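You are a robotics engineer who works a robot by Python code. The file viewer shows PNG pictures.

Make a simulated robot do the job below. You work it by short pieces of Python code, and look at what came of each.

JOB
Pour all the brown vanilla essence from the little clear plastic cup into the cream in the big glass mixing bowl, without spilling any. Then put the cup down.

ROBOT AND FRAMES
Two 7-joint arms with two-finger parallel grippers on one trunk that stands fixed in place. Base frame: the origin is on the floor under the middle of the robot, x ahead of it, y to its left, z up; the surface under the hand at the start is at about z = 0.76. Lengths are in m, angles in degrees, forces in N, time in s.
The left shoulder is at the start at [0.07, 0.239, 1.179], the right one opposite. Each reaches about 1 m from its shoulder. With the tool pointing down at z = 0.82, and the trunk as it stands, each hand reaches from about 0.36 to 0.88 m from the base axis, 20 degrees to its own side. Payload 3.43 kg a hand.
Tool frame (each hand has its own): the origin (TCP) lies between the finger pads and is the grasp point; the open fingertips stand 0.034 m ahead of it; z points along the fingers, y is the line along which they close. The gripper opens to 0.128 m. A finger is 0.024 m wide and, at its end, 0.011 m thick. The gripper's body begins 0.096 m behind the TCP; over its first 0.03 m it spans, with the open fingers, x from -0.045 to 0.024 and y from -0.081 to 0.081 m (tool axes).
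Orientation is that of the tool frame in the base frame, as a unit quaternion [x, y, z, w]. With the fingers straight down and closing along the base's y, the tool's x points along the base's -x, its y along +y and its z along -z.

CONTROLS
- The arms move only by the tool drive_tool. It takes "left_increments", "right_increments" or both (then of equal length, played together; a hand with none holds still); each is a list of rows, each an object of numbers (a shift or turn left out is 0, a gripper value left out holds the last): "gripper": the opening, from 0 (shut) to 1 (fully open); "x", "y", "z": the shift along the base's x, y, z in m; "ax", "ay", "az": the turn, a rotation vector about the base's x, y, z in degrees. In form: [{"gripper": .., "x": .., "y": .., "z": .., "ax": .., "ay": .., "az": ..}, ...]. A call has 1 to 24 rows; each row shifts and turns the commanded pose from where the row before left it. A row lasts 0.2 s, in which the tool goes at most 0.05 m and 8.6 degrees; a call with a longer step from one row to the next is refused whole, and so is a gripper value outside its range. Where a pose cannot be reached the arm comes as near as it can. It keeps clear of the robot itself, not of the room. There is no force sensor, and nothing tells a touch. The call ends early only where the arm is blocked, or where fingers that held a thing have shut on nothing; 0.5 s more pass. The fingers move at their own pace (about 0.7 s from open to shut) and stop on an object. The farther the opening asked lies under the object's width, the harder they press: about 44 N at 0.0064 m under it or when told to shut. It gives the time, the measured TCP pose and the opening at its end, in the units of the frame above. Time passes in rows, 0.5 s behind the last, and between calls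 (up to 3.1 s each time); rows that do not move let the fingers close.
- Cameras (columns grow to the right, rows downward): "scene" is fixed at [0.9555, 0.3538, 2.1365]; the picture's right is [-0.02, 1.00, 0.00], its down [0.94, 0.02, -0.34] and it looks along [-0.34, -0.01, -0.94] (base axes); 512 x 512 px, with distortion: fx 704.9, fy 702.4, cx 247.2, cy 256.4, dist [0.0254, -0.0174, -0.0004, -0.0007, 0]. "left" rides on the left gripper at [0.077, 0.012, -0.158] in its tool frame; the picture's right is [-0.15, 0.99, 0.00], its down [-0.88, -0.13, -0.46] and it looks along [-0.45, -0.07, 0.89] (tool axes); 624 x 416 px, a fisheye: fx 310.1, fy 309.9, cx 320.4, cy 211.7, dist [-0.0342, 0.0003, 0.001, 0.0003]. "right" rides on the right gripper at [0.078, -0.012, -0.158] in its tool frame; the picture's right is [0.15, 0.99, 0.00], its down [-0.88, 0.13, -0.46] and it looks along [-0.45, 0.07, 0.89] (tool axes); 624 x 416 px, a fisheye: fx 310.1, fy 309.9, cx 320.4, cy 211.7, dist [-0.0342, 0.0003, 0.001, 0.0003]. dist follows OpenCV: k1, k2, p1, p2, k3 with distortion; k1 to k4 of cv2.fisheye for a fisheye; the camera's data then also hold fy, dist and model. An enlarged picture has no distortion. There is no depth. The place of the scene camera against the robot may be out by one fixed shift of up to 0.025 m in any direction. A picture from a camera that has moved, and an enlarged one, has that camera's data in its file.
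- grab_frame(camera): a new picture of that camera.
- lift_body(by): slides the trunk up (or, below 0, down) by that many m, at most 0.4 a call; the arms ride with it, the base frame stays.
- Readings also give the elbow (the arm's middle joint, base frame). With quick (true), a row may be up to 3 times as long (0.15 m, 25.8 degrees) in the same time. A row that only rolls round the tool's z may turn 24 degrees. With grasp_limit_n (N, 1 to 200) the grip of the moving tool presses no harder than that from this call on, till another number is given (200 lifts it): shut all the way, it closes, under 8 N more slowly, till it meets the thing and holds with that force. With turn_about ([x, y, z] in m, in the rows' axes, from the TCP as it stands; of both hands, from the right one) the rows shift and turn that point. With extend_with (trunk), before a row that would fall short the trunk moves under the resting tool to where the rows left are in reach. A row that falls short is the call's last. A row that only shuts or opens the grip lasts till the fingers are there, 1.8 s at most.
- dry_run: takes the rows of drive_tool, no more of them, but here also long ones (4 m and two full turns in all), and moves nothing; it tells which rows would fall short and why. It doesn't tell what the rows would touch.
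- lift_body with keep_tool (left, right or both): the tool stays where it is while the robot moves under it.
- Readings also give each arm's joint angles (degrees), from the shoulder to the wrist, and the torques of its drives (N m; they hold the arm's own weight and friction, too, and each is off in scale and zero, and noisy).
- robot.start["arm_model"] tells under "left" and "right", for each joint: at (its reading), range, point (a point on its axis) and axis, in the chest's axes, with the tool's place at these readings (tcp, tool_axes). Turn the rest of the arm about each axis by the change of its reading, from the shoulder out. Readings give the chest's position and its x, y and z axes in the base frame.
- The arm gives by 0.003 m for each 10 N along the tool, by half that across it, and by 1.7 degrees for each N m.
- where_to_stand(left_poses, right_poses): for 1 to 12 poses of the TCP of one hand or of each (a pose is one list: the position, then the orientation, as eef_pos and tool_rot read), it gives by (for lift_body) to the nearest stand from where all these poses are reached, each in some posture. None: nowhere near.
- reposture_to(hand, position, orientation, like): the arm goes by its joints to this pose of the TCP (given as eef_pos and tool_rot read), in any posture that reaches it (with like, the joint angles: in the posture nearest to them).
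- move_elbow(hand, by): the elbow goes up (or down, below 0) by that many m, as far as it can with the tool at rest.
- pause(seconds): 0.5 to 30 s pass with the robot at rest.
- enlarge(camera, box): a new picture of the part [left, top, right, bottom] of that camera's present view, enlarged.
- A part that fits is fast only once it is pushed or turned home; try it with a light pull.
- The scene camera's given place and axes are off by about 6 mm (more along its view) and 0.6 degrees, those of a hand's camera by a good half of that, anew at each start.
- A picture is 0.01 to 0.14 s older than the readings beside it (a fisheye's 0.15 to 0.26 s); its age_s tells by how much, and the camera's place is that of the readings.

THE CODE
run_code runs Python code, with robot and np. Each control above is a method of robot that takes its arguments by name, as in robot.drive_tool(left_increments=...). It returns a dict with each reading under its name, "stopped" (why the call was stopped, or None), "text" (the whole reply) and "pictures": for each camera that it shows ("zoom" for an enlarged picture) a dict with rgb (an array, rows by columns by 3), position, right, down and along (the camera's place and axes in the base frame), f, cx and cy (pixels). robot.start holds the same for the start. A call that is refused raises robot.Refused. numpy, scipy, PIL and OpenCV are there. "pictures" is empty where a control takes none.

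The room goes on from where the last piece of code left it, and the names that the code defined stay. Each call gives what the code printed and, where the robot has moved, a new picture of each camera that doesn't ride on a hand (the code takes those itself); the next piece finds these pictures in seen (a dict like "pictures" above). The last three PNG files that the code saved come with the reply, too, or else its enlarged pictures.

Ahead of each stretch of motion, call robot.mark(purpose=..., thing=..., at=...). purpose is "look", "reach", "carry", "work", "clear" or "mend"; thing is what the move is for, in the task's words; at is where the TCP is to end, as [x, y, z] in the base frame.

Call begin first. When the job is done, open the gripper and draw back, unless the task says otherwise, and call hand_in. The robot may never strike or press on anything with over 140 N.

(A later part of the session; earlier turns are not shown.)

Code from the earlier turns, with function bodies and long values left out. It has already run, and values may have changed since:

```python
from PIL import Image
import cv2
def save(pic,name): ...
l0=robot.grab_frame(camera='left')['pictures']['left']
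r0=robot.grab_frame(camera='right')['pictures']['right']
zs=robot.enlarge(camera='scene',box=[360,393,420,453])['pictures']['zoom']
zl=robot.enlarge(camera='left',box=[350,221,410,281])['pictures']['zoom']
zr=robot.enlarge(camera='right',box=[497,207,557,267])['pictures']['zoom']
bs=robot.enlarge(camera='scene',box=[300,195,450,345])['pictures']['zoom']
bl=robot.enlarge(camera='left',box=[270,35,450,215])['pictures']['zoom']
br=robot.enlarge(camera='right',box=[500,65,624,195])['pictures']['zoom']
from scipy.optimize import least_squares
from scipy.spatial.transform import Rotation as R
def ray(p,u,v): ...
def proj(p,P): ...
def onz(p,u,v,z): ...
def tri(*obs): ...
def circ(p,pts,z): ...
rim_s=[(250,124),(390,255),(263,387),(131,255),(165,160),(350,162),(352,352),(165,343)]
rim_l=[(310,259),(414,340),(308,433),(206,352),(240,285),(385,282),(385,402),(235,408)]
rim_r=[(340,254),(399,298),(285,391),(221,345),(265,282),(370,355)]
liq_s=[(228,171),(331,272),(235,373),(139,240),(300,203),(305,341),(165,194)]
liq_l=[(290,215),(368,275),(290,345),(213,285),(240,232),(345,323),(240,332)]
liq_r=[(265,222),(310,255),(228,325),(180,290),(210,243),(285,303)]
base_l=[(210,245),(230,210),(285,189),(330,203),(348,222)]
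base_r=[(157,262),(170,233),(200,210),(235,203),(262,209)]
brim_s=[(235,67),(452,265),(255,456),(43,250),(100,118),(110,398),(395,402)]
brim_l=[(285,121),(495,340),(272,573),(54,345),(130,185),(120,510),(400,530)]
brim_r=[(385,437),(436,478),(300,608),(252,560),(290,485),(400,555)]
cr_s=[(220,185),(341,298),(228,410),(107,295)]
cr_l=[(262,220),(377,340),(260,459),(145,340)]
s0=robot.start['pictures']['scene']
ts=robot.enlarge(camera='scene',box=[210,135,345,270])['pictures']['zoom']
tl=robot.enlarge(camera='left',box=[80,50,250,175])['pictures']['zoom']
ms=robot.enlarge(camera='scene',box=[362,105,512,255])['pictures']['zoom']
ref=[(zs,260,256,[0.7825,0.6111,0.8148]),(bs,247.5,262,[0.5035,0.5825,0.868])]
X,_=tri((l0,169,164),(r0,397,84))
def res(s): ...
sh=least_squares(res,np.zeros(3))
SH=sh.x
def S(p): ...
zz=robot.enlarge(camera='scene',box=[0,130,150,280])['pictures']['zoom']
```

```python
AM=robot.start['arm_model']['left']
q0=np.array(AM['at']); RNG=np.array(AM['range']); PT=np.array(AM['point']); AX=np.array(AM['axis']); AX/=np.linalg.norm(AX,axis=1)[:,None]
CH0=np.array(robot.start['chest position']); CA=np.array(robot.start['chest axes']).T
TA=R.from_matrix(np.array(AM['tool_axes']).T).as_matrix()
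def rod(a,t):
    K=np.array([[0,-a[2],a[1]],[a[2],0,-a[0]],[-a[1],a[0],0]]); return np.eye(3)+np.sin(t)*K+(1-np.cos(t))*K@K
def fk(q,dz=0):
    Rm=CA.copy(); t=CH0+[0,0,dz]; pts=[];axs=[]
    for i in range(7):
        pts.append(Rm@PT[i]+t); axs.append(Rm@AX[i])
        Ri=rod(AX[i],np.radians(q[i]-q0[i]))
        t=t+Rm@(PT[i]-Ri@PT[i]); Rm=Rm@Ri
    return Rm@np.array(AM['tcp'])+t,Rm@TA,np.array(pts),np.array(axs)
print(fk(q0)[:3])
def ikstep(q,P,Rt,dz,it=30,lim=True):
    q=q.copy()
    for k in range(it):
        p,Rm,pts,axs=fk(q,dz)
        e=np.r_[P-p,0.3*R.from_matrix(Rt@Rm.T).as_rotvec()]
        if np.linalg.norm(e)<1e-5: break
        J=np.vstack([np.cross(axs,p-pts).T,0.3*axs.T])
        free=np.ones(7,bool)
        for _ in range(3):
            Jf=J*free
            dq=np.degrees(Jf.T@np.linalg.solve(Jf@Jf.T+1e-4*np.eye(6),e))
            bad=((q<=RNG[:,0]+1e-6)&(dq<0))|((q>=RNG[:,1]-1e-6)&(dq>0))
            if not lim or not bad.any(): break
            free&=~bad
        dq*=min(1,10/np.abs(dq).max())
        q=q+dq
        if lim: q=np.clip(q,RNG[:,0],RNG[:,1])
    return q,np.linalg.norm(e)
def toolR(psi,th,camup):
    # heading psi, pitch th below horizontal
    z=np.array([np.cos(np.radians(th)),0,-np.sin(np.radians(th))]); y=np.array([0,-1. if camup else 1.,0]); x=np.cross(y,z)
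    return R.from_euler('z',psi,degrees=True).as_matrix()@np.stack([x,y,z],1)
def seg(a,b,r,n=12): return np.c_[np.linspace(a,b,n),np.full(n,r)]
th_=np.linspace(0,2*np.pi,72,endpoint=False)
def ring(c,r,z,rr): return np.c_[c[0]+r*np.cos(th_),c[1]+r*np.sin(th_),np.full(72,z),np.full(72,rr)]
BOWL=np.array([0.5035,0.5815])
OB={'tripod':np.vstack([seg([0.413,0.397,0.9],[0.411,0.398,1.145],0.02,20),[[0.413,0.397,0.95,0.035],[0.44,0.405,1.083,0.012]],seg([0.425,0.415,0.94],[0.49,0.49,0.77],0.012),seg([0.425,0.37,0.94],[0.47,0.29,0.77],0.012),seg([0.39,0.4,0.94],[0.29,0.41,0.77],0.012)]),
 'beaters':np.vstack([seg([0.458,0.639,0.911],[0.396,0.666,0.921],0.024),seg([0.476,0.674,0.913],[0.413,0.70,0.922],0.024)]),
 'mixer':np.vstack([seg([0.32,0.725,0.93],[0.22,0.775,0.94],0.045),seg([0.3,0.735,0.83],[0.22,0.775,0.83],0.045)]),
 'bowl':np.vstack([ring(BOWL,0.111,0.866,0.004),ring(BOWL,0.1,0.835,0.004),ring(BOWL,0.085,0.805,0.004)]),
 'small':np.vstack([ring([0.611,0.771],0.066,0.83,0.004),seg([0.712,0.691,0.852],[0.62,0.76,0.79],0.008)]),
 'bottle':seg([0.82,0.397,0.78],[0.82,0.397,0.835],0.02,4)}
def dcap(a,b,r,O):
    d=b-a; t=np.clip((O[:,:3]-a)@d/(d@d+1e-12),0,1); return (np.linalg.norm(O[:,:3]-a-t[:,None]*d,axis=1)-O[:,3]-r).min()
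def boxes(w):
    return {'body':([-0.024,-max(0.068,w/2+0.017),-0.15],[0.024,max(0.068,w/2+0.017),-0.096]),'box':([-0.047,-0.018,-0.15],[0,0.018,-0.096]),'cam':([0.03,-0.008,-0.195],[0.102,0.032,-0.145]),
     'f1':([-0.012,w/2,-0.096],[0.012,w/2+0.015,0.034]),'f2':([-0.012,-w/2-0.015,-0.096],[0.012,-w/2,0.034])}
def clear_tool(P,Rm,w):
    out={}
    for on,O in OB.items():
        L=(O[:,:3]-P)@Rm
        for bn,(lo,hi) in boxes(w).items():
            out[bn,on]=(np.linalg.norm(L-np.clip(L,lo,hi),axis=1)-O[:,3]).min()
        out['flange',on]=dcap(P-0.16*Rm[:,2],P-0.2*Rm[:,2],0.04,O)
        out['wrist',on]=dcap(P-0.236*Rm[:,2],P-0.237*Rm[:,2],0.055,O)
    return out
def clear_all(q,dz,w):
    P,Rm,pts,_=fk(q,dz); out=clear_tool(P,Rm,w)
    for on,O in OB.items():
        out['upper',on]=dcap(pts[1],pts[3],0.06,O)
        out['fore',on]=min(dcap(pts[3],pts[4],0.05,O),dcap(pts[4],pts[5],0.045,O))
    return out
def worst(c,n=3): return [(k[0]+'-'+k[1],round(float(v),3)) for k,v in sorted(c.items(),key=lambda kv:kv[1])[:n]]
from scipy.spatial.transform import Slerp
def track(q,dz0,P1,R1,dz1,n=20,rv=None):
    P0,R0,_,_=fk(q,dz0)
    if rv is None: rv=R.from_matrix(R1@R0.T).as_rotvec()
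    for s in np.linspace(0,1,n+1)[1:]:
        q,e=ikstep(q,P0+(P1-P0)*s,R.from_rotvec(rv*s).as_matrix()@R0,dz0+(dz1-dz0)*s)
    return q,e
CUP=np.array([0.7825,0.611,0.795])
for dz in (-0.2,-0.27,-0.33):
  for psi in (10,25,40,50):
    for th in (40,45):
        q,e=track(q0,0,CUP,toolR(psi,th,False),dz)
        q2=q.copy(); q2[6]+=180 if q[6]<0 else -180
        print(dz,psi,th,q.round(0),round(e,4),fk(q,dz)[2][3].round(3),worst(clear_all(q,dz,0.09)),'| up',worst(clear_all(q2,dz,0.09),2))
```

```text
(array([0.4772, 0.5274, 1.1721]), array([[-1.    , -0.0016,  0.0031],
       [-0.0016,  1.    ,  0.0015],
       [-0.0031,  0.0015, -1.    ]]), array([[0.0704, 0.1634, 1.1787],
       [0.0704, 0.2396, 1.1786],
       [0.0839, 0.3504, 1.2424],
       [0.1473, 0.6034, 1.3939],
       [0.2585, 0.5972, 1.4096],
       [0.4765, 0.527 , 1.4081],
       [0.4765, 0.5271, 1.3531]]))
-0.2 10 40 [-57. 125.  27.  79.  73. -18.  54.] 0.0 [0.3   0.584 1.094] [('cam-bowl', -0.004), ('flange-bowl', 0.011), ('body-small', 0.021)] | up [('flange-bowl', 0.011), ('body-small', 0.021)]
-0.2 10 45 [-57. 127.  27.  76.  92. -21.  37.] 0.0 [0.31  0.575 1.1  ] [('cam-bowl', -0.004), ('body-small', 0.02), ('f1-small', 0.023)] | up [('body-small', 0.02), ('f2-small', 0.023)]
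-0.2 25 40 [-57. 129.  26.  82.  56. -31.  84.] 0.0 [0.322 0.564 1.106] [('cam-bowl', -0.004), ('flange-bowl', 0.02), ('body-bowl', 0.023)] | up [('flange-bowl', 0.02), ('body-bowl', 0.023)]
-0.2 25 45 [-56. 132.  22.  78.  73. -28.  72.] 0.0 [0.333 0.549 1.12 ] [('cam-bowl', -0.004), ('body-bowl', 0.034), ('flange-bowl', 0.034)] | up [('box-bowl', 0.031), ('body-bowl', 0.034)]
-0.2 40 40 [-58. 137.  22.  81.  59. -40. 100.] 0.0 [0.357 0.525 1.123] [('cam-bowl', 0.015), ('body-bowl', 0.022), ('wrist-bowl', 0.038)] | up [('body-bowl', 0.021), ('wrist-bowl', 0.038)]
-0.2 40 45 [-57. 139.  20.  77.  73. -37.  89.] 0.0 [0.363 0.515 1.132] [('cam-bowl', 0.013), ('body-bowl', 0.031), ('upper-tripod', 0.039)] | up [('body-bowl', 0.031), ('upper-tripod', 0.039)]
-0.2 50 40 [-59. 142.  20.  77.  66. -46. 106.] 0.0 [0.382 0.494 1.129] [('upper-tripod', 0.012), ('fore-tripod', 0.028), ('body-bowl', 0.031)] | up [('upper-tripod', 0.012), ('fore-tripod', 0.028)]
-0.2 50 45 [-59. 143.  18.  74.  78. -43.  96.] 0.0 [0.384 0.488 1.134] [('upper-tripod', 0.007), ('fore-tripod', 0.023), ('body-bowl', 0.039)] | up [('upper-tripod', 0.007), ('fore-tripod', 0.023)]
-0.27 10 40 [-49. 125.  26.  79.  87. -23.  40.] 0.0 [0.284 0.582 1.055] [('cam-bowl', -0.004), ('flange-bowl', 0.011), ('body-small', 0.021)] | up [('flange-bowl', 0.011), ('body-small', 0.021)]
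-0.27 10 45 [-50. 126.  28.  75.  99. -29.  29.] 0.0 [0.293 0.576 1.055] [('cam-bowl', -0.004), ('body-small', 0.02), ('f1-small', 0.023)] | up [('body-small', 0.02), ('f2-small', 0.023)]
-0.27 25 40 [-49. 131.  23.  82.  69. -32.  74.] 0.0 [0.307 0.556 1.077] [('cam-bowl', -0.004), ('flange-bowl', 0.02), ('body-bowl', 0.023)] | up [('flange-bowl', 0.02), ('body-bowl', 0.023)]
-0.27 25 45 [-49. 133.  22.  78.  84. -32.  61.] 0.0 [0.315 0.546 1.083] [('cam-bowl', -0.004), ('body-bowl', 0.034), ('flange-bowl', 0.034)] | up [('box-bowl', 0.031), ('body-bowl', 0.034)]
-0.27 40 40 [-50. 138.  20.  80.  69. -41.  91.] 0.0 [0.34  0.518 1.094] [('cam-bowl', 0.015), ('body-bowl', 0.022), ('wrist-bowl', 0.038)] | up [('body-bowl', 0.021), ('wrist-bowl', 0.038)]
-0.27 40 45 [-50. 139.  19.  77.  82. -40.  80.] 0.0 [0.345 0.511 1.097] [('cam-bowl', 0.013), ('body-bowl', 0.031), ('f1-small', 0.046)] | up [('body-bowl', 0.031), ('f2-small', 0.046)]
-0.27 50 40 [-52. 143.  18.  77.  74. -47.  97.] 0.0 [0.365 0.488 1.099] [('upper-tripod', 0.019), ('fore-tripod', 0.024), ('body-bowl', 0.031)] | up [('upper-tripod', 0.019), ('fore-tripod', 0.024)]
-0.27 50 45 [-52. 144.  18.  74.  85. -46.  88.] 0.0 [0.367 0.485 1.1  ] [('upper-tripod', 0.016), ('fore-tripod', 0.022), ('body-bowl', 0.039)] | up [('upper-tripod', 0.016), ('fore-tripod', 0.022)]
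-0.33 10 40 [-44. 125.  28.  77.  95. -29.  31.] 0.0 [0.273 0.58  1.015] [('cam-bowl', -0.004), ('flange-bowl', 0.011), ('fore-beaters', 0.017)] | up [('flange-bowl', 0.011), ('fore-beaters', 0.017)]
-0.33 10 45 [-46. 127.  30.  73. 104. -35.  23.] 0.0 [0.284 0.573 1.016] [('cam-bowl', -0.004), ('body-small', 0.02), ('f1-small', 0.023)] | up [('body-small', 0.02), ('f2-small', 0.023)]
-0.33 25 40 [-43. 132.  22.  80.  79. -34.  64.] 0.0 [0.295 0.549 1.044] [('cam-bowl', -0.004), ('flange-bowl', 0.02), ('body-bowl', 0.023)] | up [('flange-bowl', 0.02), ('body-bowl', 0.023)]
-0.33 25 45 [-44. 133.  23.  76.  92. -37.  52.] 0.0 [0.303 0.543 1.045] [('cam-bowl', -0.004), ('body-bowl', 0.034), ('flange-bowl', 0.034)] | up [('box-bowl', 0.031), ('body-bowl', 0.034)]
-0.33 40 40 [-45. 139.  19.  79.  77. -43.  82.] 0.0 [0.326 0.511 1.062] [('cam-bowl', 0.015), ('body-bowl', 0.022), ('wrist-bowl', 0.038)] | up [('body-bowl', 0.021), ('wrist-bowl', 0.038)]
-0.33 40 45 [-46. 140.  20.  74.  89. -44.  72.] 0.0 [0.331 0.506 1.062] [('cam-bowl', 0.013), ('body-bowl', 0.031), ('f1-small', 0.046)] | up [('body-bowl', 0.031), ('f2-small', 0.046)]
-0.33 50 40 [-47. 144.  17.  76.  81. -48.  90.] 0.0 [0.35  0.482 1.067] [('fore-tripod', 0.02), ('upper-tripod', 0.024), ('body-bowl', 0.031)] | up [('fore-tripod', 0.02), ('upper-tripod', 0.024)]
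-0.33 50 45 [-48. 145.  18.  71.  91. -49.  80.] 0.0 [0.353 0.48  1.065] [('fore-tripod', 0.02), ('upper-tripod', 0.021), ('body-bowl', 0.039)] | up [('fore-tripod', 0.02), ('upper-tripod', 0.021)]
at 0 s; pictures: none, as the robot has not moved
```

```python
ml=robot.enlarge(camera='left',box=[440,60,624,330])['pictures']['zoom']
print('socket2',tri((S(ms),318,272),(ml,278,293)))
print('orange',tri((S(ms),394,38),(ml,342,126)))
print('seam top front',tri((S(ms),302,232),(ml,277,280)),'seam back',tri((S(ms),377,66),(ml,331,153)))
ZT=0.766; ZR=0.815; RC=0.028
def Rz(a): return R.from_euler('z',a,degrees=True).as_matrix()
def cupR(beta,alpha,psi):
    # cup frame: x = tool heading, z = cup axis
    return Rz(beta)@R.from_euler('y',alpha,degrees=True).as_matrix()@Rz(psi-beta)
TH=45; PSI=30
G=toolR(0,TH,True)
tcp_in_cup=np.array([0,0,-0.009])-0.010*G[:,2]   # from rim centre
def pose_from_lip(lip,beta,alpha,psi):
    Rc=cupR(beta,alpha,psi); l=Rz(beta-psi)@np.array([RC,0,0])
    return np.array(lip)+Rc@(tcp_in_cup-l),Rc@G
Pg=np.array([0.7825,0.611,ZR])+Rz(PSI)@tcp_in_cup; Rg=Rz(PSI)@G
print(Pg)
for dz in (-0.2,-0.25):
    qa,e=track(q0,0,Pg-0.07*Rg[:,2]-[0,0,dz],Rg,0,n=40)
    qg,e=track(qa,dz,Pg,Rg,dz); print('grasp',qg.round(0),e,fk(qg,dz)[2][3].round(3),worst(clear_all(qg,dz,0.085)))
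    q1,e=track(qg,dz,*pose_from_lip([0.62,0.58,0.96],25,0,25),dz); print(' carry',q1.round(0),round(e,4),fk(q1,dz)[2][3].round(3),worst(clear_all(q1,dz,0.056)))
    for beta,psi in ((70,70),(80,80),(90,90),(100,100),(110,110),(80,60),(70,50)):
        q=q1
        for lip,al in (([0.535,0.56,0.895],50),([0.535,0.56,0.885],80),([0.535,0.56,0.905],108)):
            q,e=track(q,dz,*pose_from_lip(lip,beta,al,psi),dz)
            print('  ',beta,psi,al,q.round(0),round(e,4),fk(q,dz)[2][3].round(3),worst(clear_all(q,dz,0.056)))
```

```text
socket2 (array([0.3449, 0.7352, 0.9213]), [0.0005, 0.0005])
orange (array([0.2003, 0.7877, 0.9286]), [0.0021, 0.0021])
seam top front (array([0.3344, 0.7194, 0.949 ]), [0.0007, 0.0007]) seam back (array([0.2253, 0.7724, 0.9405]), [0.0015, 0.0015])
[0.7764 0.6075 0.8131]
grasp [ -54.  132.   25.   80.   71.  -35. -103.] 5.562568845317461e-07 [0.328 0.55  1.126] [('box-bowl', 0.036), ('body-bowl', 0.038), ('f2-small', 0.039)]
 carry [  -8.  115.   12.  115.   72.  -59. -112.] 0.0 [0.127 0.626 1.158] [('wrist-tripod', 0.025), ('fore-tripod', 0.035), ('flange-tripod', 0.052)]
   70 70 50 [ -24.  124.   18.   90.  126.  -82. -100.] 0.0 [0.199 0.59  1.191] [('f1-bowl', 0.024), ('f2-beaters', 0.059), ('f2-bowl', 0.062)]
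   70 70 80 [ -42.  122.   27.   64.  150. -101. -118.] 0.0 [0.252 0.596 1.135] [('f1-bowl', 0.028), ('f2-beaters', 0.044), ('body-beaters', 0.054)]
   70 70 108 [ -60.  117.   46.   52.  164. -115. -115.] 0.0396 [0.266 0.612 1.065] [('body-beaters', 0.022), ('f2-beaters', 0.037), ('f1-bowl', 0.039)]
   80 80 50 [-24. 124.  18.  90. 126. -81. -90.] 0.0 [0.2   0.59  1.191] [('f1-bowl', 0.023), ('f2-bowl', 0.056), ('f2-beaters', 0.066)]
   80 80 80 [ -39.  118.   27.   68.  149.  -96. -108.] 0.0 [0.228 0.61  1.129] [('f1-bowl', 0.028), ('f2-beaters', 0.046), ('body-beaters', 0.052)]
   80 80 108 [ -64.  115.   54.   48.  164. -115. -107.] 0.011 [0.261 0.618 1.049] [('body-beaters', 0.023), ('f2-beaters', 0.035), ('fore-mixer', 0.039)]
   90 90 50 [-24. 124.  18.  90. 126. -80. -80.] 0.0 [0.2   0.59  1.191] [('f1-bowl', 0.023), ('f2-bowl', 0.05), ('f2-tripod', 0.071)]
   90 90 80 [-34. 115.  26.  72. 147. -91. -97.] 0.0 [0.203 0.623 1.121] [('f1-bowl', 0.029), ('f2-beaters', 0.048), ('body-beaters', 0.051)]
   90 90 108 [ -61.  110.   54.   53.  164. -107. -100.] 0.0 [0.23  0.633 1.045] [('body-beaters', 0.024), ('fore-mixer', 0.028), ('f2-beaters', 0.032)]
   100 100 50 [-24. 124.  19.  90. 126. -80. -70.] 0.0 [0.201 0.59  1.191] [('f1-bowl', 0.023), ('f2-bowl', 0.045), ('f2-tripod', 0.069)]
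   100 100 80 [-30. 111.  26.  77. 144. -85. -85.] 0.0 [0.179 0.634 1.11 ] [('f1-bowl', 0.029), ('f2-bowl', 0.051), ('f2-beaters', 0.052)]
   100 100 108 [-49. 105.  44.  63. 164. -95. -94.] 0.0 [0.184 0.649 1.046] [('body-beaters', 0.025), ('fore-mixer', 0.026), ('f2-beaters', 0.03)]
   110 110 50 [-25. 124.  19.  90. 125. -79. -60.] 0.0 [0.201 0.59  1.19 ] [('f1-bowl', 0.023), ('f2-bowl', 0.04), ('f2-tripod', 0.07)]
   110 110 80 [-24. 108.  24.  82. 139. -80. -73.] 0.0 [0.156 0.644 1.096] [('f1-bowl', 0.03), ('cam-beaters', 0.046), ('f2-bowl', 0.047)]
   110 110 108 [-31.  99.  30.  72. 161. -84. -86.] 0.0 [0.139 0.66  1.037] [('cam-beaters', 0.02), ('fore-mixer', 0.021), ('body-beaters', 0.024)]
   80 60 50 [ -14.  114.   16.   99.  119.  -74. -100.] 0.0 [0.143 0.628 1.147] [('f1-bowl', 0.031), ('f2-beaters', 0.056), ('f2-bowl', 0.059)]
   80 60 80 [ -27.  109.   24.   78.  146.  -84. -116.] 0.0 [0.165 0.641 1.097] [('body-beaters', 0.024), ('f2-beaters', 0.031), ('f1-bowl', 0.036)]
   80 60 108 [ -62.  106.   58.   57.  164. -102. -117.] 0.0 [0.206 0.644 1.032] [('body-beaters', -0.001), ('fore-mixer', 0.013), ('f2-beaters', 0.02)]
   70 50 50 [ -14.  113.   17.   97.  121.  -75. -112.] 0.0 [0.145 0.629 1.145] [('f1-bowl', 0.032), ('f2-beaters', 0.051), ('body-beaters', 0.063)]
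   70 50 80 [ -33.  113.   25.   72.  150.  -90. -128.] 0.0 [0.193 0.629 1.112] [('body-beaters', 0.025), ('f2-beaters', 0.032), ('f1-bowl', 0.036)]
   70 50 108 [ -66.  112.   59.   49.  164. -113. -123.] 0.0072 [0.246 0.627 1.039] [('body-beaters', 0.004), ('fore-mixer', 0.024), ('f2-beaters', 0.026)]
grasp [ -51.  131.   28.   80.   76.  -40. -111.] 4.130816510168871e-07 [0.314 0.554 1.091] [('box-bowl', 0.036), ('body-bowl', 0.038), ('f2-small', 0.039)]
 carry [  -8.  114.   19.  112.   78.  -65. -118.] 0.0 [0.126 0.625 1.109] [('wrist-tripod', 0.025), ('fore-tripod', 0.035), ('flange-tripod', 0.052)]
   70 70 50 [ -23.  125.   22.   86.  127.  -89. -101.] 0.0 [0.197 0.585 1.151] [('f1-bowl', 0.024), ('f2-beaters', 0.059), ('f2-bowl', 0.062)]
   70 70 80 [ -40.  123.   29.   60.  150. -107. -116.] 0.0 [0.253 0.589 1.1  ] [('f1-bowl', 0.028), ('f2-beaters', 0.044), ('body-beaters', 0.054)]
   70 70 108 [ -55.  116.   47.   54.  164. -115. -109.] 0.0518 [0.253 0.614 1.032] [('body-beaters', 0.021), ('fore-mixer', 0.032), ('f1-bowl', 0.034)]
   80 80 50 [-23. 125.  22.  86. 127. -88. -91.] 0.0 [0.197 0.584 1.152] [('f1-bowl', 0.023), ('f2-bowl', 0.056), ('f2-beaters', 0.066)]
   80 80 80 [ -37.  120.   29.   64.  150. -101. -106.] 0.0 [0.23  0.603 1.094] [('f1-bowl', 0.028), ('f2-beaters', 0.046), ('body-beaters', 0.052)]
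   80 80 108 [ -58.  114.   54.   50.  164. -115. -102.] 0.0216 [0.25  0.619 1.018] [('fore-mixer', 0.016), ('body-beaters', 0.022), ('f2-beaters', 0.033)]
   90 90 50 [-23. 125.  22.  86. 127. -87. -81.] 0.0 [0.198 0.584 1.152] [('f1-bowl', 0.023), ('f2-bowl', 0.05), ('f2-tripod', 0.071)]
   90 90 80 [-33. 117.  29.  69. 148. -96. -95.] 0.0 [0.206 0.616 1.087] [('f1-bowl', 0.029), ('f2-beaters', 0.048), ('body-beaters', 0.051)]
   90 90 108 [ -57.  112.   56.   50.  164. -111.  -96.] 0.0 [0.235 0.628 1.012] [('fore-mixer', 0.007), ('body-beaters', 0.024), ('f2-beaters', 0.032)]
   100 100 50 [-23. 125.  22.  86. 127. -86. -71.] 0.0 [0.198 0.583 1.153] [('f1-bowl', 0.023), ('f2-bowl', 0.045), ('f2-tripod', 0.069)]
   100 100 80 [-28. 113.  28.  73. 145. -90. -83.] 0.0 [0.182 0.627 1.077] [('f1-bowl', 0.029), ('f2-bowl', 0.051), ('f2-beaters', 0.052)]
   100 100 108 [-45. 106.  45.  61. 164. -99. -89.] 0.0 [0.187 0.644 1.013] [('fore-mixer', 0.006), ('body-beaters', 0.025), ('f2-beaters', 0.03)]
   110 110 50 [-23. 125.  22.  86. 127. -85. -61.] 0.0 [0.199 0.583 1.153] [('f1-bowl', 0.023), ('f2-bowl', 0.04), ('f2-tripod', 0.07)]
   110 110 80 [-23. 110.  27.  79. 141. -85. -71.] 0.0 [0.159 0.637 1.065] [('f1-bowl', 0.03), ('cam-beaters', 0.046), ('f2-bowl', 0.047)]
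   110 110 108 [-29. 101.  33.  70. 161. -87. -81.] 0.0 [0.143 0.656 1.004] [('fore-mixer', 0.001), ('cam-beaters', 0.02), ('body-beaters', 0.024)]
   80 60 50 [ -14.  115.   22.   95.  121.  -80. -100.] 0.0 [0.145 0.623 1.108] [('f1-bowl', 0.031), ('f2-beaters', 0.056), ('f2-bowl', 0.059)]
   80 60 80 [ -26.  110.   28.   75.  146.  -89. -113.] 0.0 [0.169 0.636 1.063] [('body-beaters', 0.024), ('f2-beaters', 0.031), ('f1-bowl', 0.036)]
   80 60 108 [ -57.  108.   58.   55.  164. -105. -112.] 0.0 [0.21 0.64 1.  ] [('fore-mixer', -0.008), ('body-beaters', -0.001), ('f2-beaters', 0.02)]
   70 50 50 [ -15.  115.   23.   93.  123.  -82. -112.] 0.0 [0.147 0.624 1.105] [('f1-bowl', 0.032), ('f2-beaters', 0.051), ('body-beaters', 0.063)]
   70 50 80 [ -32.  114.   29.   69.  150.  -96. -125.] 0.0 [0.195 0.623 1.076] [('body-beaters', 0.025), ('f2-beaters', 0.032), ('f1-bowl', 0.036)]
   70 50 108 [ -63.  113.   62.   48.  164. -115. -118.] 0.0077 [0.248 0.624 1.002] [('fore-mixer', -0.002), ('body-beaters', -0.001), ('f2-beaters', 0.024)]
at 0 s; pictures: 018_zoom.png
```

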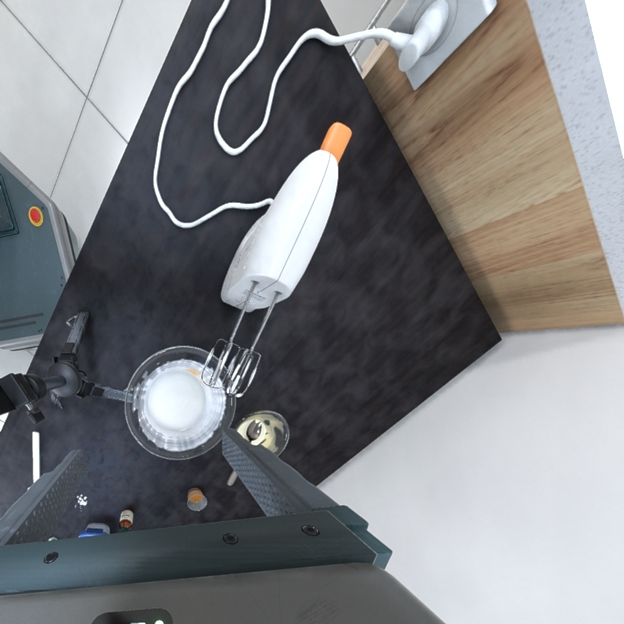

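```python
from scipy.interpolate import PchipInterpolator
OB['mixer']=np.vstack([seg([0.31,0.73,0.918],[0.225,0.772,0.91],0.042),seg([0.3,0.735,0.83],[0.22,0.775,0.83],0.045)])
# onset of flow
rng=np.random.default_rng(0); Q=rng.uniform([-0.028,-0.028,0],[0.028,0.028,0.047],(600000,3)); Vb=0.056**2*0.047/len(Q)
Q=Q[np.hypot(Q[:,0],Q[:,1])<0.0197+Q[:,2]*(0.0266-0.0197)/0.047]
print('V',(Q[:,2]<0.0153).sum()*Vb*1e6,[(a,round((((Q-[0.0266,0,0.047])@[-np.sin(np.radians(a)),0,np.cos(np.radians(a))])<0).sum()*Vb*1e6,1)) for a in (30,40,45,50,55,60,70,80)])
def rows_from(poses,grips=None):
    rows=[]
    for i in range(1,len(poses)):
        d=poses[i][0]-poses[i-1][0]; rv=np.degrees(R.from_matrix(poses[i][1]@poses[i-1][1].T).as_rotvec())
        r=dict(x=float(d[0]),y=float(d[1]),z=float(d[2]),ax=float(rv[0]),ay=float(rv[1]),az=float(rv[2]))
        if grips is not None: r['gripper']=float(grips[i-1])
        rows.append(r)
    return rows
def pose_rim(c,alpha,psi):
    Rc=cupR(psi,alpha,psi); return np.array(c)+Rc@tcp_in_cup,Rc@G
BETA=98
def rimc(lip,alpha,psi): return np.array(lip)-cupR(psi,alpha,psi)@[RC,0,0]
key=[[0.7825,0.611,ZR,0,PSI],[0.775,0.611,0.89,0,PSI],[0.70,0.61,0.95,0,PSI],[0.61,0.60,0.955,10,38],[0.55,0.575,0.94,28,66],[*rimc([0.527,0.572,0.895],44,BETA),44,BETA],[*rimc([0.529,0.570,0.88],75,BETA),75,BETA],[*rimc([0.537,0.563,0.905],110,BETA),110,BETA]]
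key=np.array(key); print(key)
P0=np.array(robot.start['left_eef_pos']); R0=R.from_quat(robot.start['left_tool_rot']).as_matrix()
for dz in (-0.15,-0.18,-0.21):
    off=np.array([0,0,-dz])
    Ppre=Pg-0.07*Rg[:,2]
    rv=R.from_matrix(Rg@R0.T).as_rotvec()
    poses=[(P0+(Ppre+off-P0)*s,R.from_rotvec(rv*s).as_matrix()@R0) for s in (0,.33,.66,1)]
    for k in key:
        p,r=pose_rim(k[:3],k[3],k[4]); poses.append((p+off,r))
    print(dz,np.degrees(rv),robot.dry_run(left_increments=rows_from(poses))['text'])
    q=q0.copy()
    for p,r in poses[1:]:
        q,e=track(q,0,p,r,0,n=10); print('  ',q.round(0),round(e,4),fk(q,dz)[2][3].round(3),worst(clear_all(q,dz,0.056)))
```

```text
V 20.60957770666667 [(30, np.float64(49.3)), (40, np.float64(37.9)), (45, np.float64(31.4)), (50, np.float64(24.7)), (55, np.float64(18.6)), (60, np.float64(13.3)), (70, np.float64(5.1)), (80, np.float64(0.3))]
[[  0.7825   0.611    0.815    0.      30.    ]
 [  0.775    0.611    0.89     0.      30.    ]
 [  0.7      0.61     0.95     0.      30.    ]
 [  0.61     0.6      0.955   10.      38.    ]
 [  0.55     0.575    0.94    28.      66.    ]
 [  0.5298   0.5521   0.9145  44.      98.    ]
 [  0.53     0.5628   0.907   75.      98.    ]
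 [  0.5357   0.5725   0.9313 110.      98.    ]]
-0.15 [  58.145    15.6421 -140.0532] every row is in reach
   [-30. 128.  25.  97. 103. -81. -21.] 0.0 [0.235 0.566 1.254] [('f2-bowl', 0.064), ('f1-bowl', 0.072), ('body-tripod', 0.072)]
   [-39. 131.  24.  99.  80. -65. -54.] 0.0 [0.278 0.555 1.234] [('f2-bowl', 0.002), ('fore-tripod', 0.052), ('f1-bowl', 0.071)]
   [-48. 130.  20.  92.  62. -39. -92.] 0.0 [0.301 0.561 1.196] [('box-bowl', 0.037), ('body-bowl', 0.045), ('f2-small', 0.054)]
   [-59. 133.  23.  80.  65. -31. -95.] 0.0 [0.345 0.543 1.159] [('box-bowl', 0.036), ('body-bowl', 0.038), ('flange-bowl', 0.046)]
   [ -50.  133.   21.   82.   74.  -35. -105.] 0.0 [0.319 0.546 1.199] [('f2-small', 0.053), ('box-bowl', 0.077), ('body-bowl', 0.086)]
   [ -33.  126.   15.   96.   72.  -43. -105.] 0.0 [0.237 0.58  1.231] [('f2-small', 0.071), ('f2-bowl', 0.091), ('fore-tripod', 0.093)]
   [ -20.  124.   10.  105.   83.  -56. -106.] 0.0 [0.184 0.592 1.246] [('f2-bowl', 0.051), ('f1-bowl', 0.052), ('wrist-tripod', 0.068)]
   [-22. 128.  12. 101. 105. -69. -91.] 0.0 [0.202 0.574 1.264] [('f1-bowl', 0.042), ('f2-beaters', 0.043), ('fore-tripod', 0.077)]
   [-25. 126.  12.  96. 121. -71. -70.] 0.0 [0.209 0.583 1.247] [('f1-bowl', 0.03), ('f2-bowl', 0.055), ('f2-beaters', 0.068)]
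   [-30. 111.  20.  81. 141. -80. -89.] 0.0 [0.181 0.635 1.157] [('f1-bowl', 0.031), ('f2-beaters', 0.045), ('body-beaters', 0.052)]
   [ -66.  104.   56.   60.  164.  -97. -100.] 0.0 [0.198 0.648 1.066] [('body-beaters', 0.022), ('f2-beaters', 0.027), ('cam-beaters', 0.045)]
-0.18 [  58.145    15.6421 -140.0532] every row is in reach
   [-29. 129.  25.  97. 103. -82. -22.] 0.0 [0.233 0.565 1.227] [('f2-bowl', 0.049), ('f1-bowl', 0.053), ('fore-tripod', 0.063)]
   [-38. 131.  25.  98.  82. -67. -56.] 0.0 [0.272 0.555 1.21 ] [('f2-bowl', -0.002), ('fore-tripod', 0.049), ('f1-bowl', 0.068)]
   [-45. 129.  22.  92.  66. -41. -98.] 0.0 [0.29  0.564 1.175] [('box-bowl', 0.037), ('body-bowl', 0.045), ('f2-small', 0.054)]
   [ -56.  132.   24.   80.   69.  -34. -100.] 0.0 [0.335 0.548 1.14 ] [('box-bowl', 0.036), ('body-bowl', 0.038), ('flange-bowl', 0.046)]
   [ -48.  132.   24.   81.   78.  -38. -110.] 0.0 [0.309 0.55  1.175] [('f2-small', 0.053), ('box-bowl', 0.077), ('body-bowl', 0.086)]
   [ -31.  125.   19.   95.   76.  -47. -111.] 0.0 [0.228 0.583 1.202] [('f2-small', 0.071), ('f2-bowl', 0.091), ('fore-tripod', 0.093)]
   [ -19.  122.   14.  104.   85.  -60. -109.] 0.0 [0.177 0.597 1.213] [('f2-bowl', 0.051), ('f1-bowl', 0.052), ('wrist-tripod', 0.068)]
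   [-21. 127.  15. 100. 105. -74. -92.] 0.0 [0.195 0.577 1.234] [('f1-bowl', 0.042), ('f2-beaters', 0.043), ('fore-tripod', 0.075)]
   [-24. 125.  14.  94. 121. -76. -70.] 0.0 [0.202 0.584 1.22 ] [('f1-bowl', 0.03), ('f2-bowl', 0.055), ('f2-beaters', 0.068)]
   [-29. 112.  22.  79. 140. -83. -87.] 0.0 [0.179 0.633 1.134] [('f1-bowl', 0.031), ('f2-beaters', 0.045), ('body-beaters', 0.052)]
   [-61. 105.  55.  59. 164. -99. -97.] 0.0 [0.197 0.647 1.047] [('body-beaters', 0.022), ('f2-beaters', 0.027), ('fore-mixer', 0.041)]
-0.21 [  58.145    15.6421 -140.0532] every row is in reach
   [-29. 129.  25.  96. 104. -83. -23.] 0.0 [0.232 0.564 1.2  ] [('f1-bowl', 0.034), ('f2-bowl', 0.039), ('fore-tripod', 0.056)]
   [-36. 131.  25.  97.  84. -69. -58.] 0.0 [0.267 0.554 1.186] [('f2-bowl', -0.004), ('fore-tripod', 0.046), ('f1-bowl', 0.065)]
   [ -43.  129.   24.   92.   70.  -44. -103.] 0.0 [0.281 0.566 1.152] [('box-bowl', 0.037), ('body-bowl', 0.045), ('f2-small', 0.054)]
   [ -54.  131.   26.   80.   72.  -36. -105.] 0.0 [0.325 0.551 1.119] [('box-bowl', 0.036), ('body-bowl', 0.038), ('flange-bowl', 0.046)]
   [ -46.  131.   26.   81.   80.  -42. -114.] 0.0 [0.301 0.553 1.151] [('f2-small', 0.053), ('box-bowl', 0.077), ('body-bowl', 0.086)]
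   [ -30.  125.   22.   94.   79.  -50. -115.] 0.0 [0.222 0.585 1.174] [('f2-small', 0.071), ('f2-bowl', 0.091), ('fore-tripod', 0.093)]
   [ -18.  122.   18.  102.   87.  -65. -113.] 0.0 [0.172 0.598 1.182] [('f2-bowl', 0.051), ('f1-bowl', 0.052), ('wrist-tripod', 0.068)]
   [-20. 127.  18.  97. 106. -79. -94.] 0.0 [0.191 0.577 1.206] [('f1-bowl', 0.042), ('f2-beaters', 0.043), ('fore-tripod', 0.074)]
   [-23. 126.  17.  92. 122. -81. -70.] 0.0 [0.198 0.583 1.194] [('f1-bowl', 0.03), ('f2-bowl', 0.055), ('f2-beaters', 0.068)]
   [-28. 113.  24.  78. 141. -86. -86.] 0.0 [0.179 0.63  1.112] [('f1-bowl', 0.031), ('f2-beaters', 0.045), ('body-beaters', 0.052)]
   [ -57.  105.   54.   58.  164. -100.  -94.] 0.0 [0.198 0.646 1.028] [('body-beaters', 0.022), ('f2-beaters', 0.027), ('fore-mixer', 0.028)]
at 0 s; pictures: scene
```

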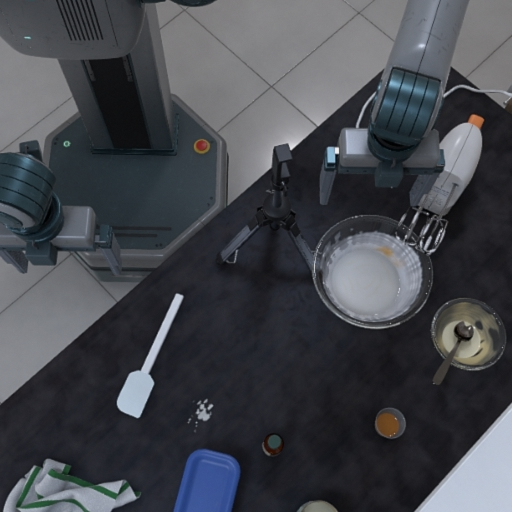

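```python
DZ=-0.17
def ease(n,ramp=3):
    v=np.minimum(np.minimum(np.arange(1,n+1),np.arange(n,0,-1))/(ramp+0.5),1.0); return np.r_[0,np.cumsum(v)/v.sum()]
def rep(r,w=None):
    q=np.array(r['left_joint angles']); dz=r['chest position'][2]-CH0[2]
    print('stopped',r['stopped'],'t',r['clock'],'pos',r['left_eef_pos'],'rot',r['left_tool_rot'],'w',r['left_grip_width'])
    print(' q',q,'elbow',r['left_elbow'],'chest',r['chest position'],worst(clear_all(q,dz,r['left_grip_width']),4))
tgt=Ppre-[0,0,DZ]
ss=ease(22)
poses=[(P0+(tgt-P0)*np.array([s,s,s**1.5]),R.from_rotvec(rv*s).as_matrix()@R0) for s in ss]
q=q0.copy(); m=[]
for p,r_ in poses[1:]:
    q,e=ikstep(q,p,r_,0); m.append(worst(clear_all(q,0,0.128),1)[0])
print(sorted(m,key=lambda x:x[1])[:2])
rows=rows_from(poses,1-0.3*ss[1:])
print(max(np.linalg.norm([r_['ax'],r_['ay'],r_['az']]) for r_ in rows))
d=robot.dry_run(left_increments=rows)['text']; print(d)
if 'every row' in d:
    robot.mark(purpose='reach',thing='little clear plastic cup',at=[float(v) for v in tgt])
    r=robot.drive_tool(left_increments=rows); rep(r)
    q=np.array(r['left_joint angles']); dz=r['chest position'][2]-CH0[2]
    for d_ in (-0.06,-0.12,-0.17): print(d_,worst(clear_all(q,dz+d_,0.09),7))
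    l1=robot.grab_frame(camera='left')['pictures']['left']; save(l1,'l.png')
```

```text
[('f2-tripod', 0.061), ('f2-tripod', 0.064)]
7.846592568109214
every row is in reach
stopped None t 5.6 pos [0.7337, 0.5817, 1.0349] rot [0.893, 0.239, 0.368, -0.099] w 0.0901
 q [-44.9 128.8  21.7  93.8  64.5 -41.5 -95.7] elbow [0.2903, 0.5695, 1.3532] chest [0.0052, 0.0022, 1.1797] [('fore-tripod', 0.124), ('wrist-tripod', 0.132), ('f2-small', 0.157), ('flange-tripod', 0.167)]
-0.06 [('fore-tripod', 0.097), ('f2-small', 0.101), ('wrist-tripod', 0.114), ('f2-bowl', 0.129), ('upper-tripod', 0.144), ('box-bowl', 0.147), ('flange-tripod', 0.147)]
-0.12 [('f2-small', 0.055), ('fore-tripod', 0.084), ('f2-bowl', 0.088), ('box-bowl', 0.088), ('body-bowl', 0.102), ('wrist-tripod', 0.102), ('upper-tripod', 0.123)]
-0.17 [('f2-small', 0.038), ('box-bowl', 0.041), ('body-bowl', 0.052), ('f2-bowl', 0.053), ('fore-tripod', 0.076), ('flange-bowl', 0.077), ('f1-bowl', 0.104)]
at 6 s; pictures: scene, l.png
```

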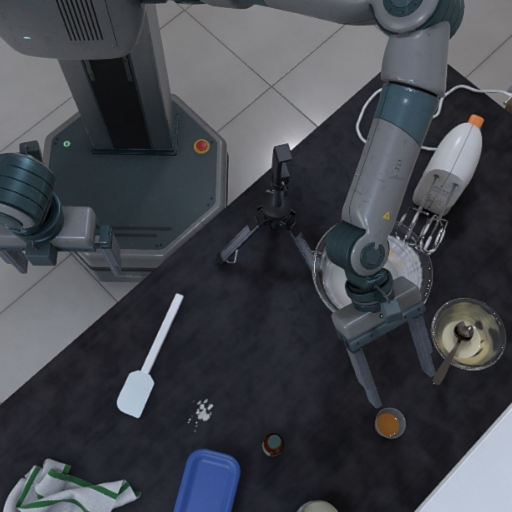

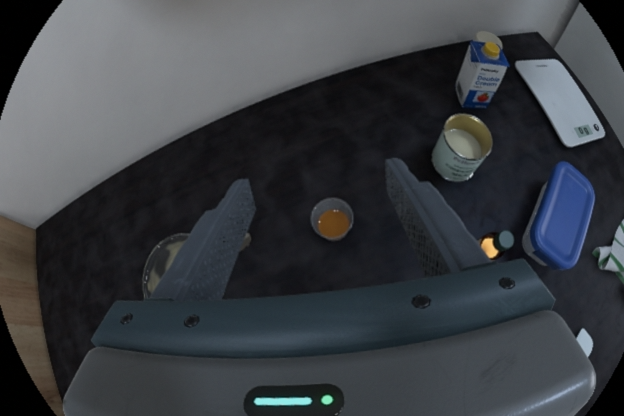

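```python
z1=robot.enlarge(camera='left',box=[282,169,382,269])['pictures']['zoom']
def overlay(p,curves,name):
    im=p['rgb'].copy()
    for C,col in curves:
        for u,v in proj(p,C):
            if abs(u)<5000 and abs(v)<5000: cv2.circle(im,(int(round(u)),int(round(v))),1,col,-1)
    Image.fromarray(im).save(name)
overlay(z1,[(ring([0.7825,0.611],0.028,0.815,0)[:,:3],(0,255,0)),(ring([0.7825,0.611],0.0219,0.783,0)[:,:3],(255,0,0))],'z1.png')
print(tri((l1,248,238),(l0,424,231),(r0,570,226)))
```

```text
(array([0.7118, 0.6908, 0.852 ]), [0.0007, 0.001, 0.0009])
at 6 s; pictures: z1.png
```

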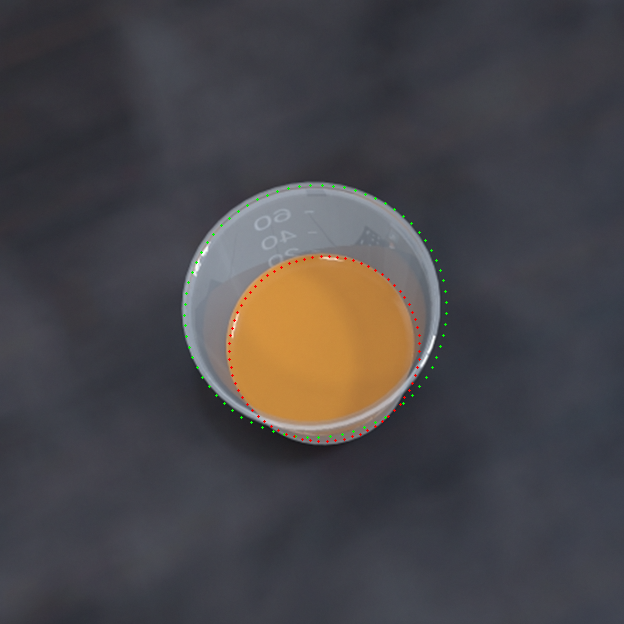

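```python
robot.mark(purpose='reach',thing='little clear plastic cup',at=[float(v) for v in Ppre])
r=robot.lift_body(by=DZ); rep(r)
l2=robot.grab_frame(camera='left')['pictures']['left']; save(l2,'l.png')
u,v=proj(l2,np.array([0.7825,0.611,0.80]))[0]; u=int(u);v=int(v)
z2=robot.enlarge(camera='left',box=[u-70,v-70,u+70,v+70])['pictures']['zoom']
overlay(z2,[(ring([0.7825,0.611],0.028,0.815,0)[:,:3],(0,255,0)),(ring([0.7825,0.611],0.0219,0.783,0)[:,:3],(255,0,0)),(ring([0.7825,0.611],0.0205,0.766,0)[:,:3],(0,255,255))],'z2.png')
```

```text
stopped None t 8.4 pos [0.7322, 0.5812, 0.8663] rot [0.893, 0.239, 0.368, -0.099] w 0.0901
 q [-44.8 128.7  21.9  93.7  64.8 -41.6 -96.2] elbow [0.287, 0.5657, 1.1818] chest [0.0046, 0.0014, 1.0076] [('f2-small', 0.038), ('box-bowl', 0.041), ('body-bowl', 0.052), ('f2-bowl', 0.053)]
at 8 s; pictures: scene, l.png, z2.png
```

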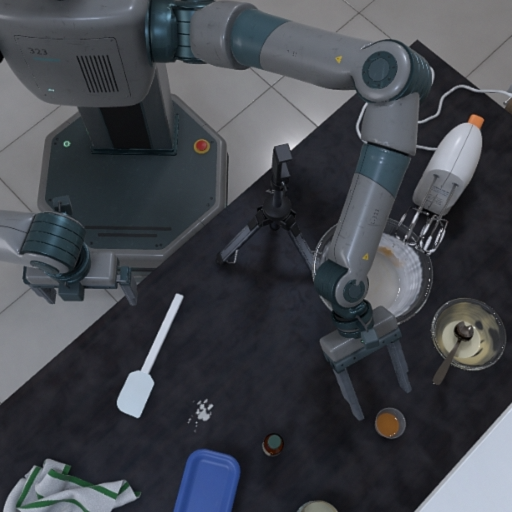

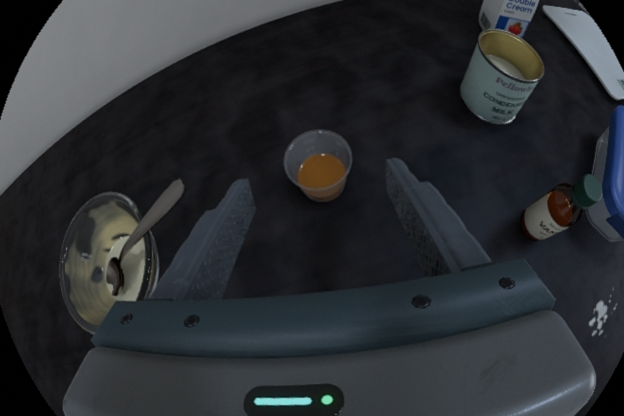

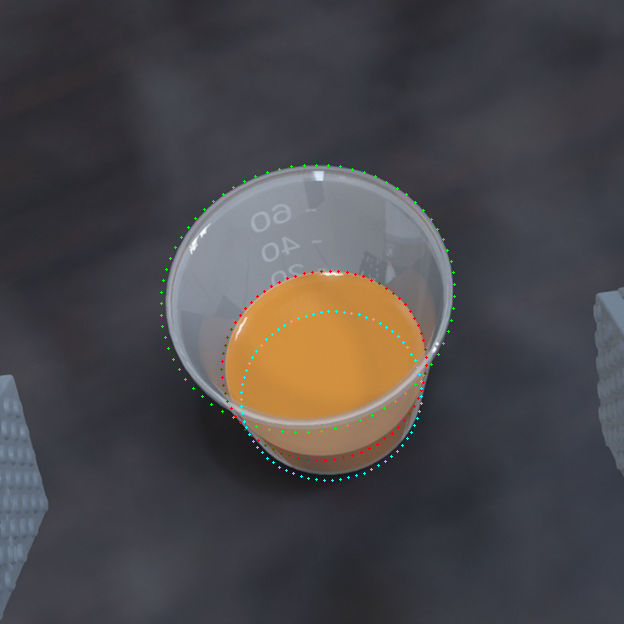

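```python
def cur(r): return np.array(r['left_eef_pos']),R.from_quat(r['left_tool_rot']).as_matrix()
Pc,Rc_=cur(r)
CUPC=np.array([0.7825,0.6113,0.815])
Pg=CUPC+Rz(PSI)@tcp_in_cup+[0,0,-0.001]
ss=ease(7,2)
poses=[(Pc+(Pg-Pc)*s,Rg) for s in ss]
robot.mark(purpose='reach',thing='little clear plastic cup',at=[float(v) for v in Pg])
r=robot.drive_tool(left_increments=rows_from(poses,0.7-0.14*ss[1:])); rep(r); print(Pg)
l3=robot.grab_frame(camera='left')['pictures']['left']; save(l3,'l.png')
z3=robot.enlarge(camera='left',box=[225,135,415,325])['pictures']['zoom']
overlay(z3,[(ring(CUPC,0.0275,0.815,0)[:,:3],(0,255,0)),(ring(CUPC,0.0205,0.766,0)[:,:3],(0,255,255))],'z2.png')
save(robot.enlarge(camera='scene',box=[310,300,470,460])['pictures']['zoom'],'a.png')
```

```text
stopped None t 10.4 pos [0.7765, 0.6063, 0.8113] rot [0.893, 0.238, 0.37, -0.1] w 0.0731
 q [-56.1 132.1  23.4  81.6  66.2 -33.7 -97.4] elbow [0.3332, 0.5475, 1.1499] chest [0.0048, 0.0015, 1.0075] [('box-bowl', 0.035), ('body-bowl', 0.037), ('f2-small', 0.044), ('flange-bowl', 0.045)]
[0.7764 0.6078 0.8121]
at 10 s; pictures: scene, l.png, z2.png, a.png
```

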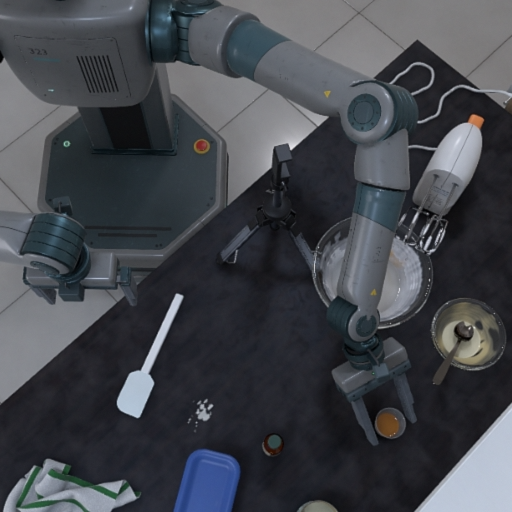

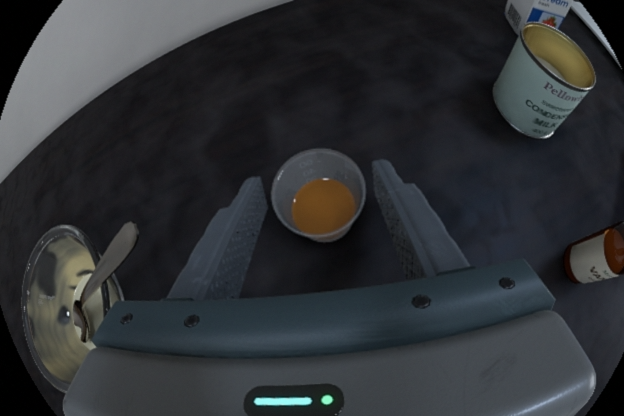

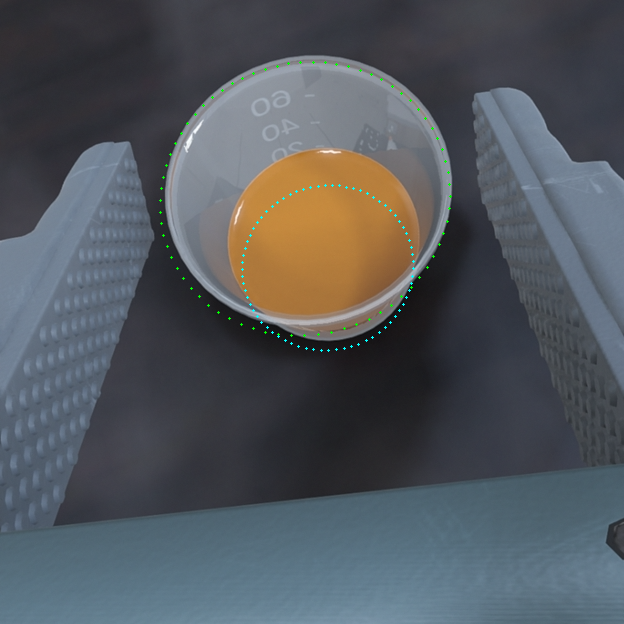

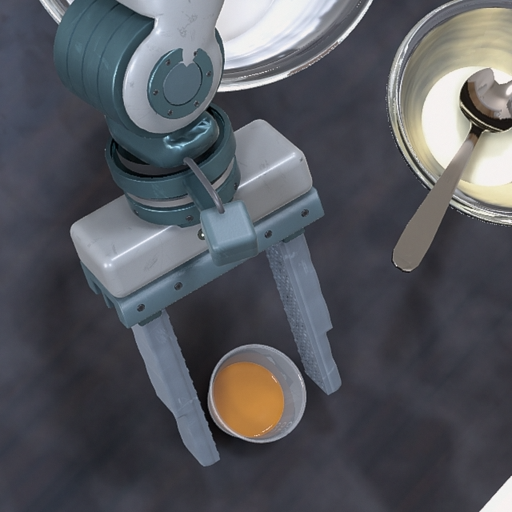

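```python
r=robot.drive_tool(left_increments=[{'gripper':0.0}],grasp_limit_n=7); rep(r)
z4=robot.enlarge(camera='left',box=[225,135,415,325])['pictures']['zoom']; save(z4,'z2.png')
save(robot.enlarge(camera='scene',box=[345,375,435,465])['pictures']['zoom'],'a.png')
save(robot.enlarge(camera='right',box=[540,280,620,360])['pictures']['zoom'],'b.png')
```

```text
stopped None t 12.1 pos [0.7762, 0.6059, 0.811] rot [0.893, 0.238, 0.368, -0.098] w 0.0531
 q [-56.  132.1  23.3  81.6  66.5 -33.5 -97.6] elbow [0.3332, 0.5475, 1.1499] chest [0.0049, 0.0015, 1.0075] [('box-bowl', 0.035), ('body-bowl', 0.037), ('flange-bowl', 0.045), ('f2-small', 0.054)]
at 12 s; pictures: scene, z2.png, a.png, b.png
```

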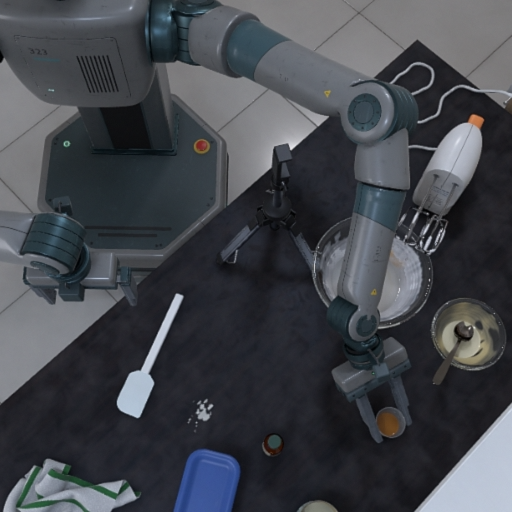

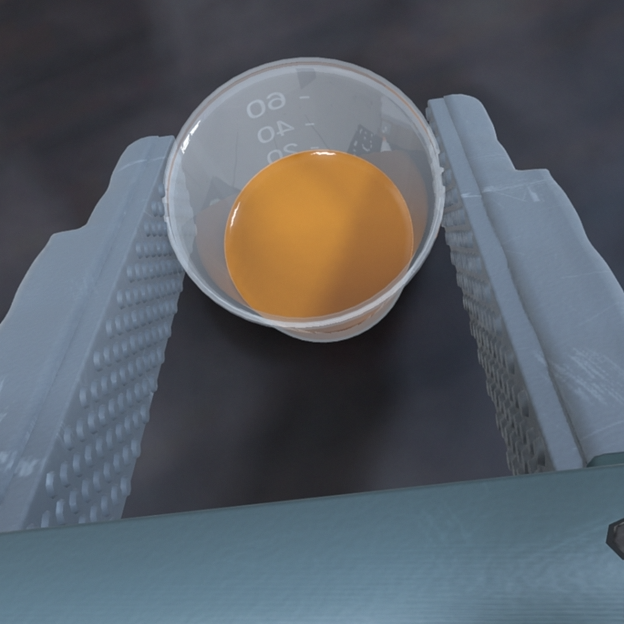

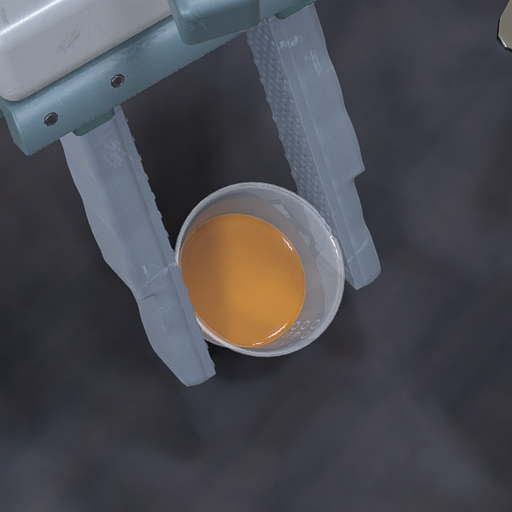

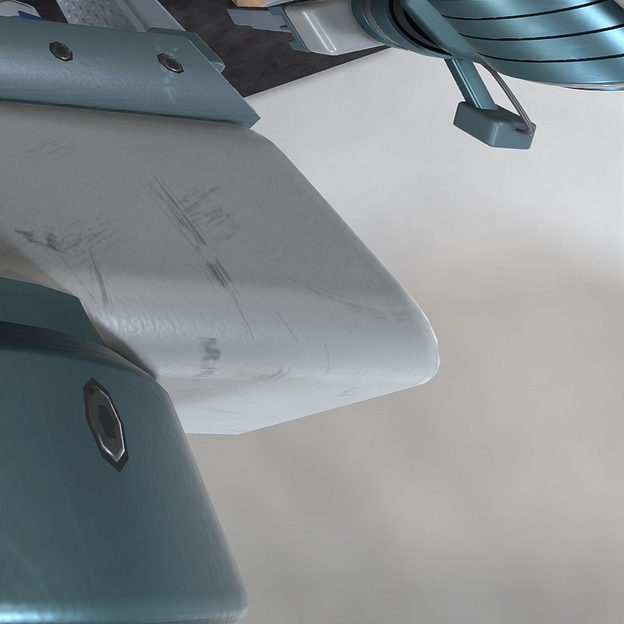

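```python
PGm,RGm=cur(r)
tcp_in_cup=Rz(-PSI)@(Pg-CUPC); print(tcp_in_cup)
RC=0.0275
key=np.array([[*CUPC,0,PSI],[0.780,0.611,0.87,0,PSI],[0.755,0.611,0.925,0,PSI],[0.69,0.608,0.955,0,PSI],[0.61,0.60,0.957,8,36],[0.55,0.575,0.94,25,64],[*rimc([0.527,0.572,0.897],42,BETA),42,BETA]])
def path(key,n,ramp=3,a=0,b=None):
    L=np.r_[0,np.cumsum(np.linalg.norm(np.diff(key,axis=0)*[1,1,1,0.003,0.003],axis=1))]
    f=PchipInterpolator(L,key,axis=0); La=L[a]; Lb=L[-1 if b is None else b]
    K=f(La+(Lb-La)*ease(n,ramp))
    return [pose_rim(k[:3],k[3],k[4]) for k in K]
def simulate(r,poses,w=0.054):
    q=np.array(r['left_joint angles']); dz=r['chest position'][2]-CH0[2]; m={}
    for p,r_ in poses[1:]:
        q,e=ikstep(q,p,r_,dz)
        for k,v in clear_all(q,dz,w).items(): m[k]=min(m.get(k,9),v)
    print('sim',q.round(0),round(e,4),fk(q,dz)[2][3].round(3),worst(m,6))
poses=path(key,18,3,0,4); simulate(r,poses)
rows=rows_from(poses)
d=robot.dry_run(left_increments=rows)['text']; print(d)
if 'every row' in d:
    robot.mark(purpose='carry',thing='little clear plastic cup to the big glass mixing bowl',at=[float(v) for v in poses[-1][0]])
    r=robot.drive_tool(left_increments=rows); rep(r); print(poses[-1][0])
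    z5=robot.enlarge(camera='left',box=[225,135,415,325])['pictures']['zoom']; save(z5,'z2.png')
    save(robot.enlarge(camera='scene',box=[270,150,490,370])['pictures']['zoom'],'a.png')
    save(robot.grab_frame(camera='right')['pictures']['right'],'r.png')
```

```text
[-0.0071 -0.     -0.0029]
sim [ -18.  122.   12.  106.   81.  -58. -108.] 0.0 [0.171 0.6   1.219] [('box-bowl', 0.038), ('body-bowl', 0.041), ('flange-bowl', 0.049), ('f2-bowl', 0.051), ('f1-bowl', 0.053), ('f2-small', 0.053)]
every row is in reach
stopped None t 16.3 pos [0.6035, 0.5965, 0.9547] rot [0.901, 0.295, 0.301, -0.101] w 0.0532
 q [ -17.2  121.    12.4  106.7   80.4  -59.2 -107.8] elbow [0.1656, 0.6029, 1.2158] chest [0.0034, 0.0025, 1.0079] [('f1-bowl', 0.054), ('f2-bowl', 0.055), ('wrist-tripod', 0.059), ('fore-tripod', 0.067)]
[0.604  0.5956 0.9551]
at 16 s; pictures: scene, z2.png, a.png, r.png
```

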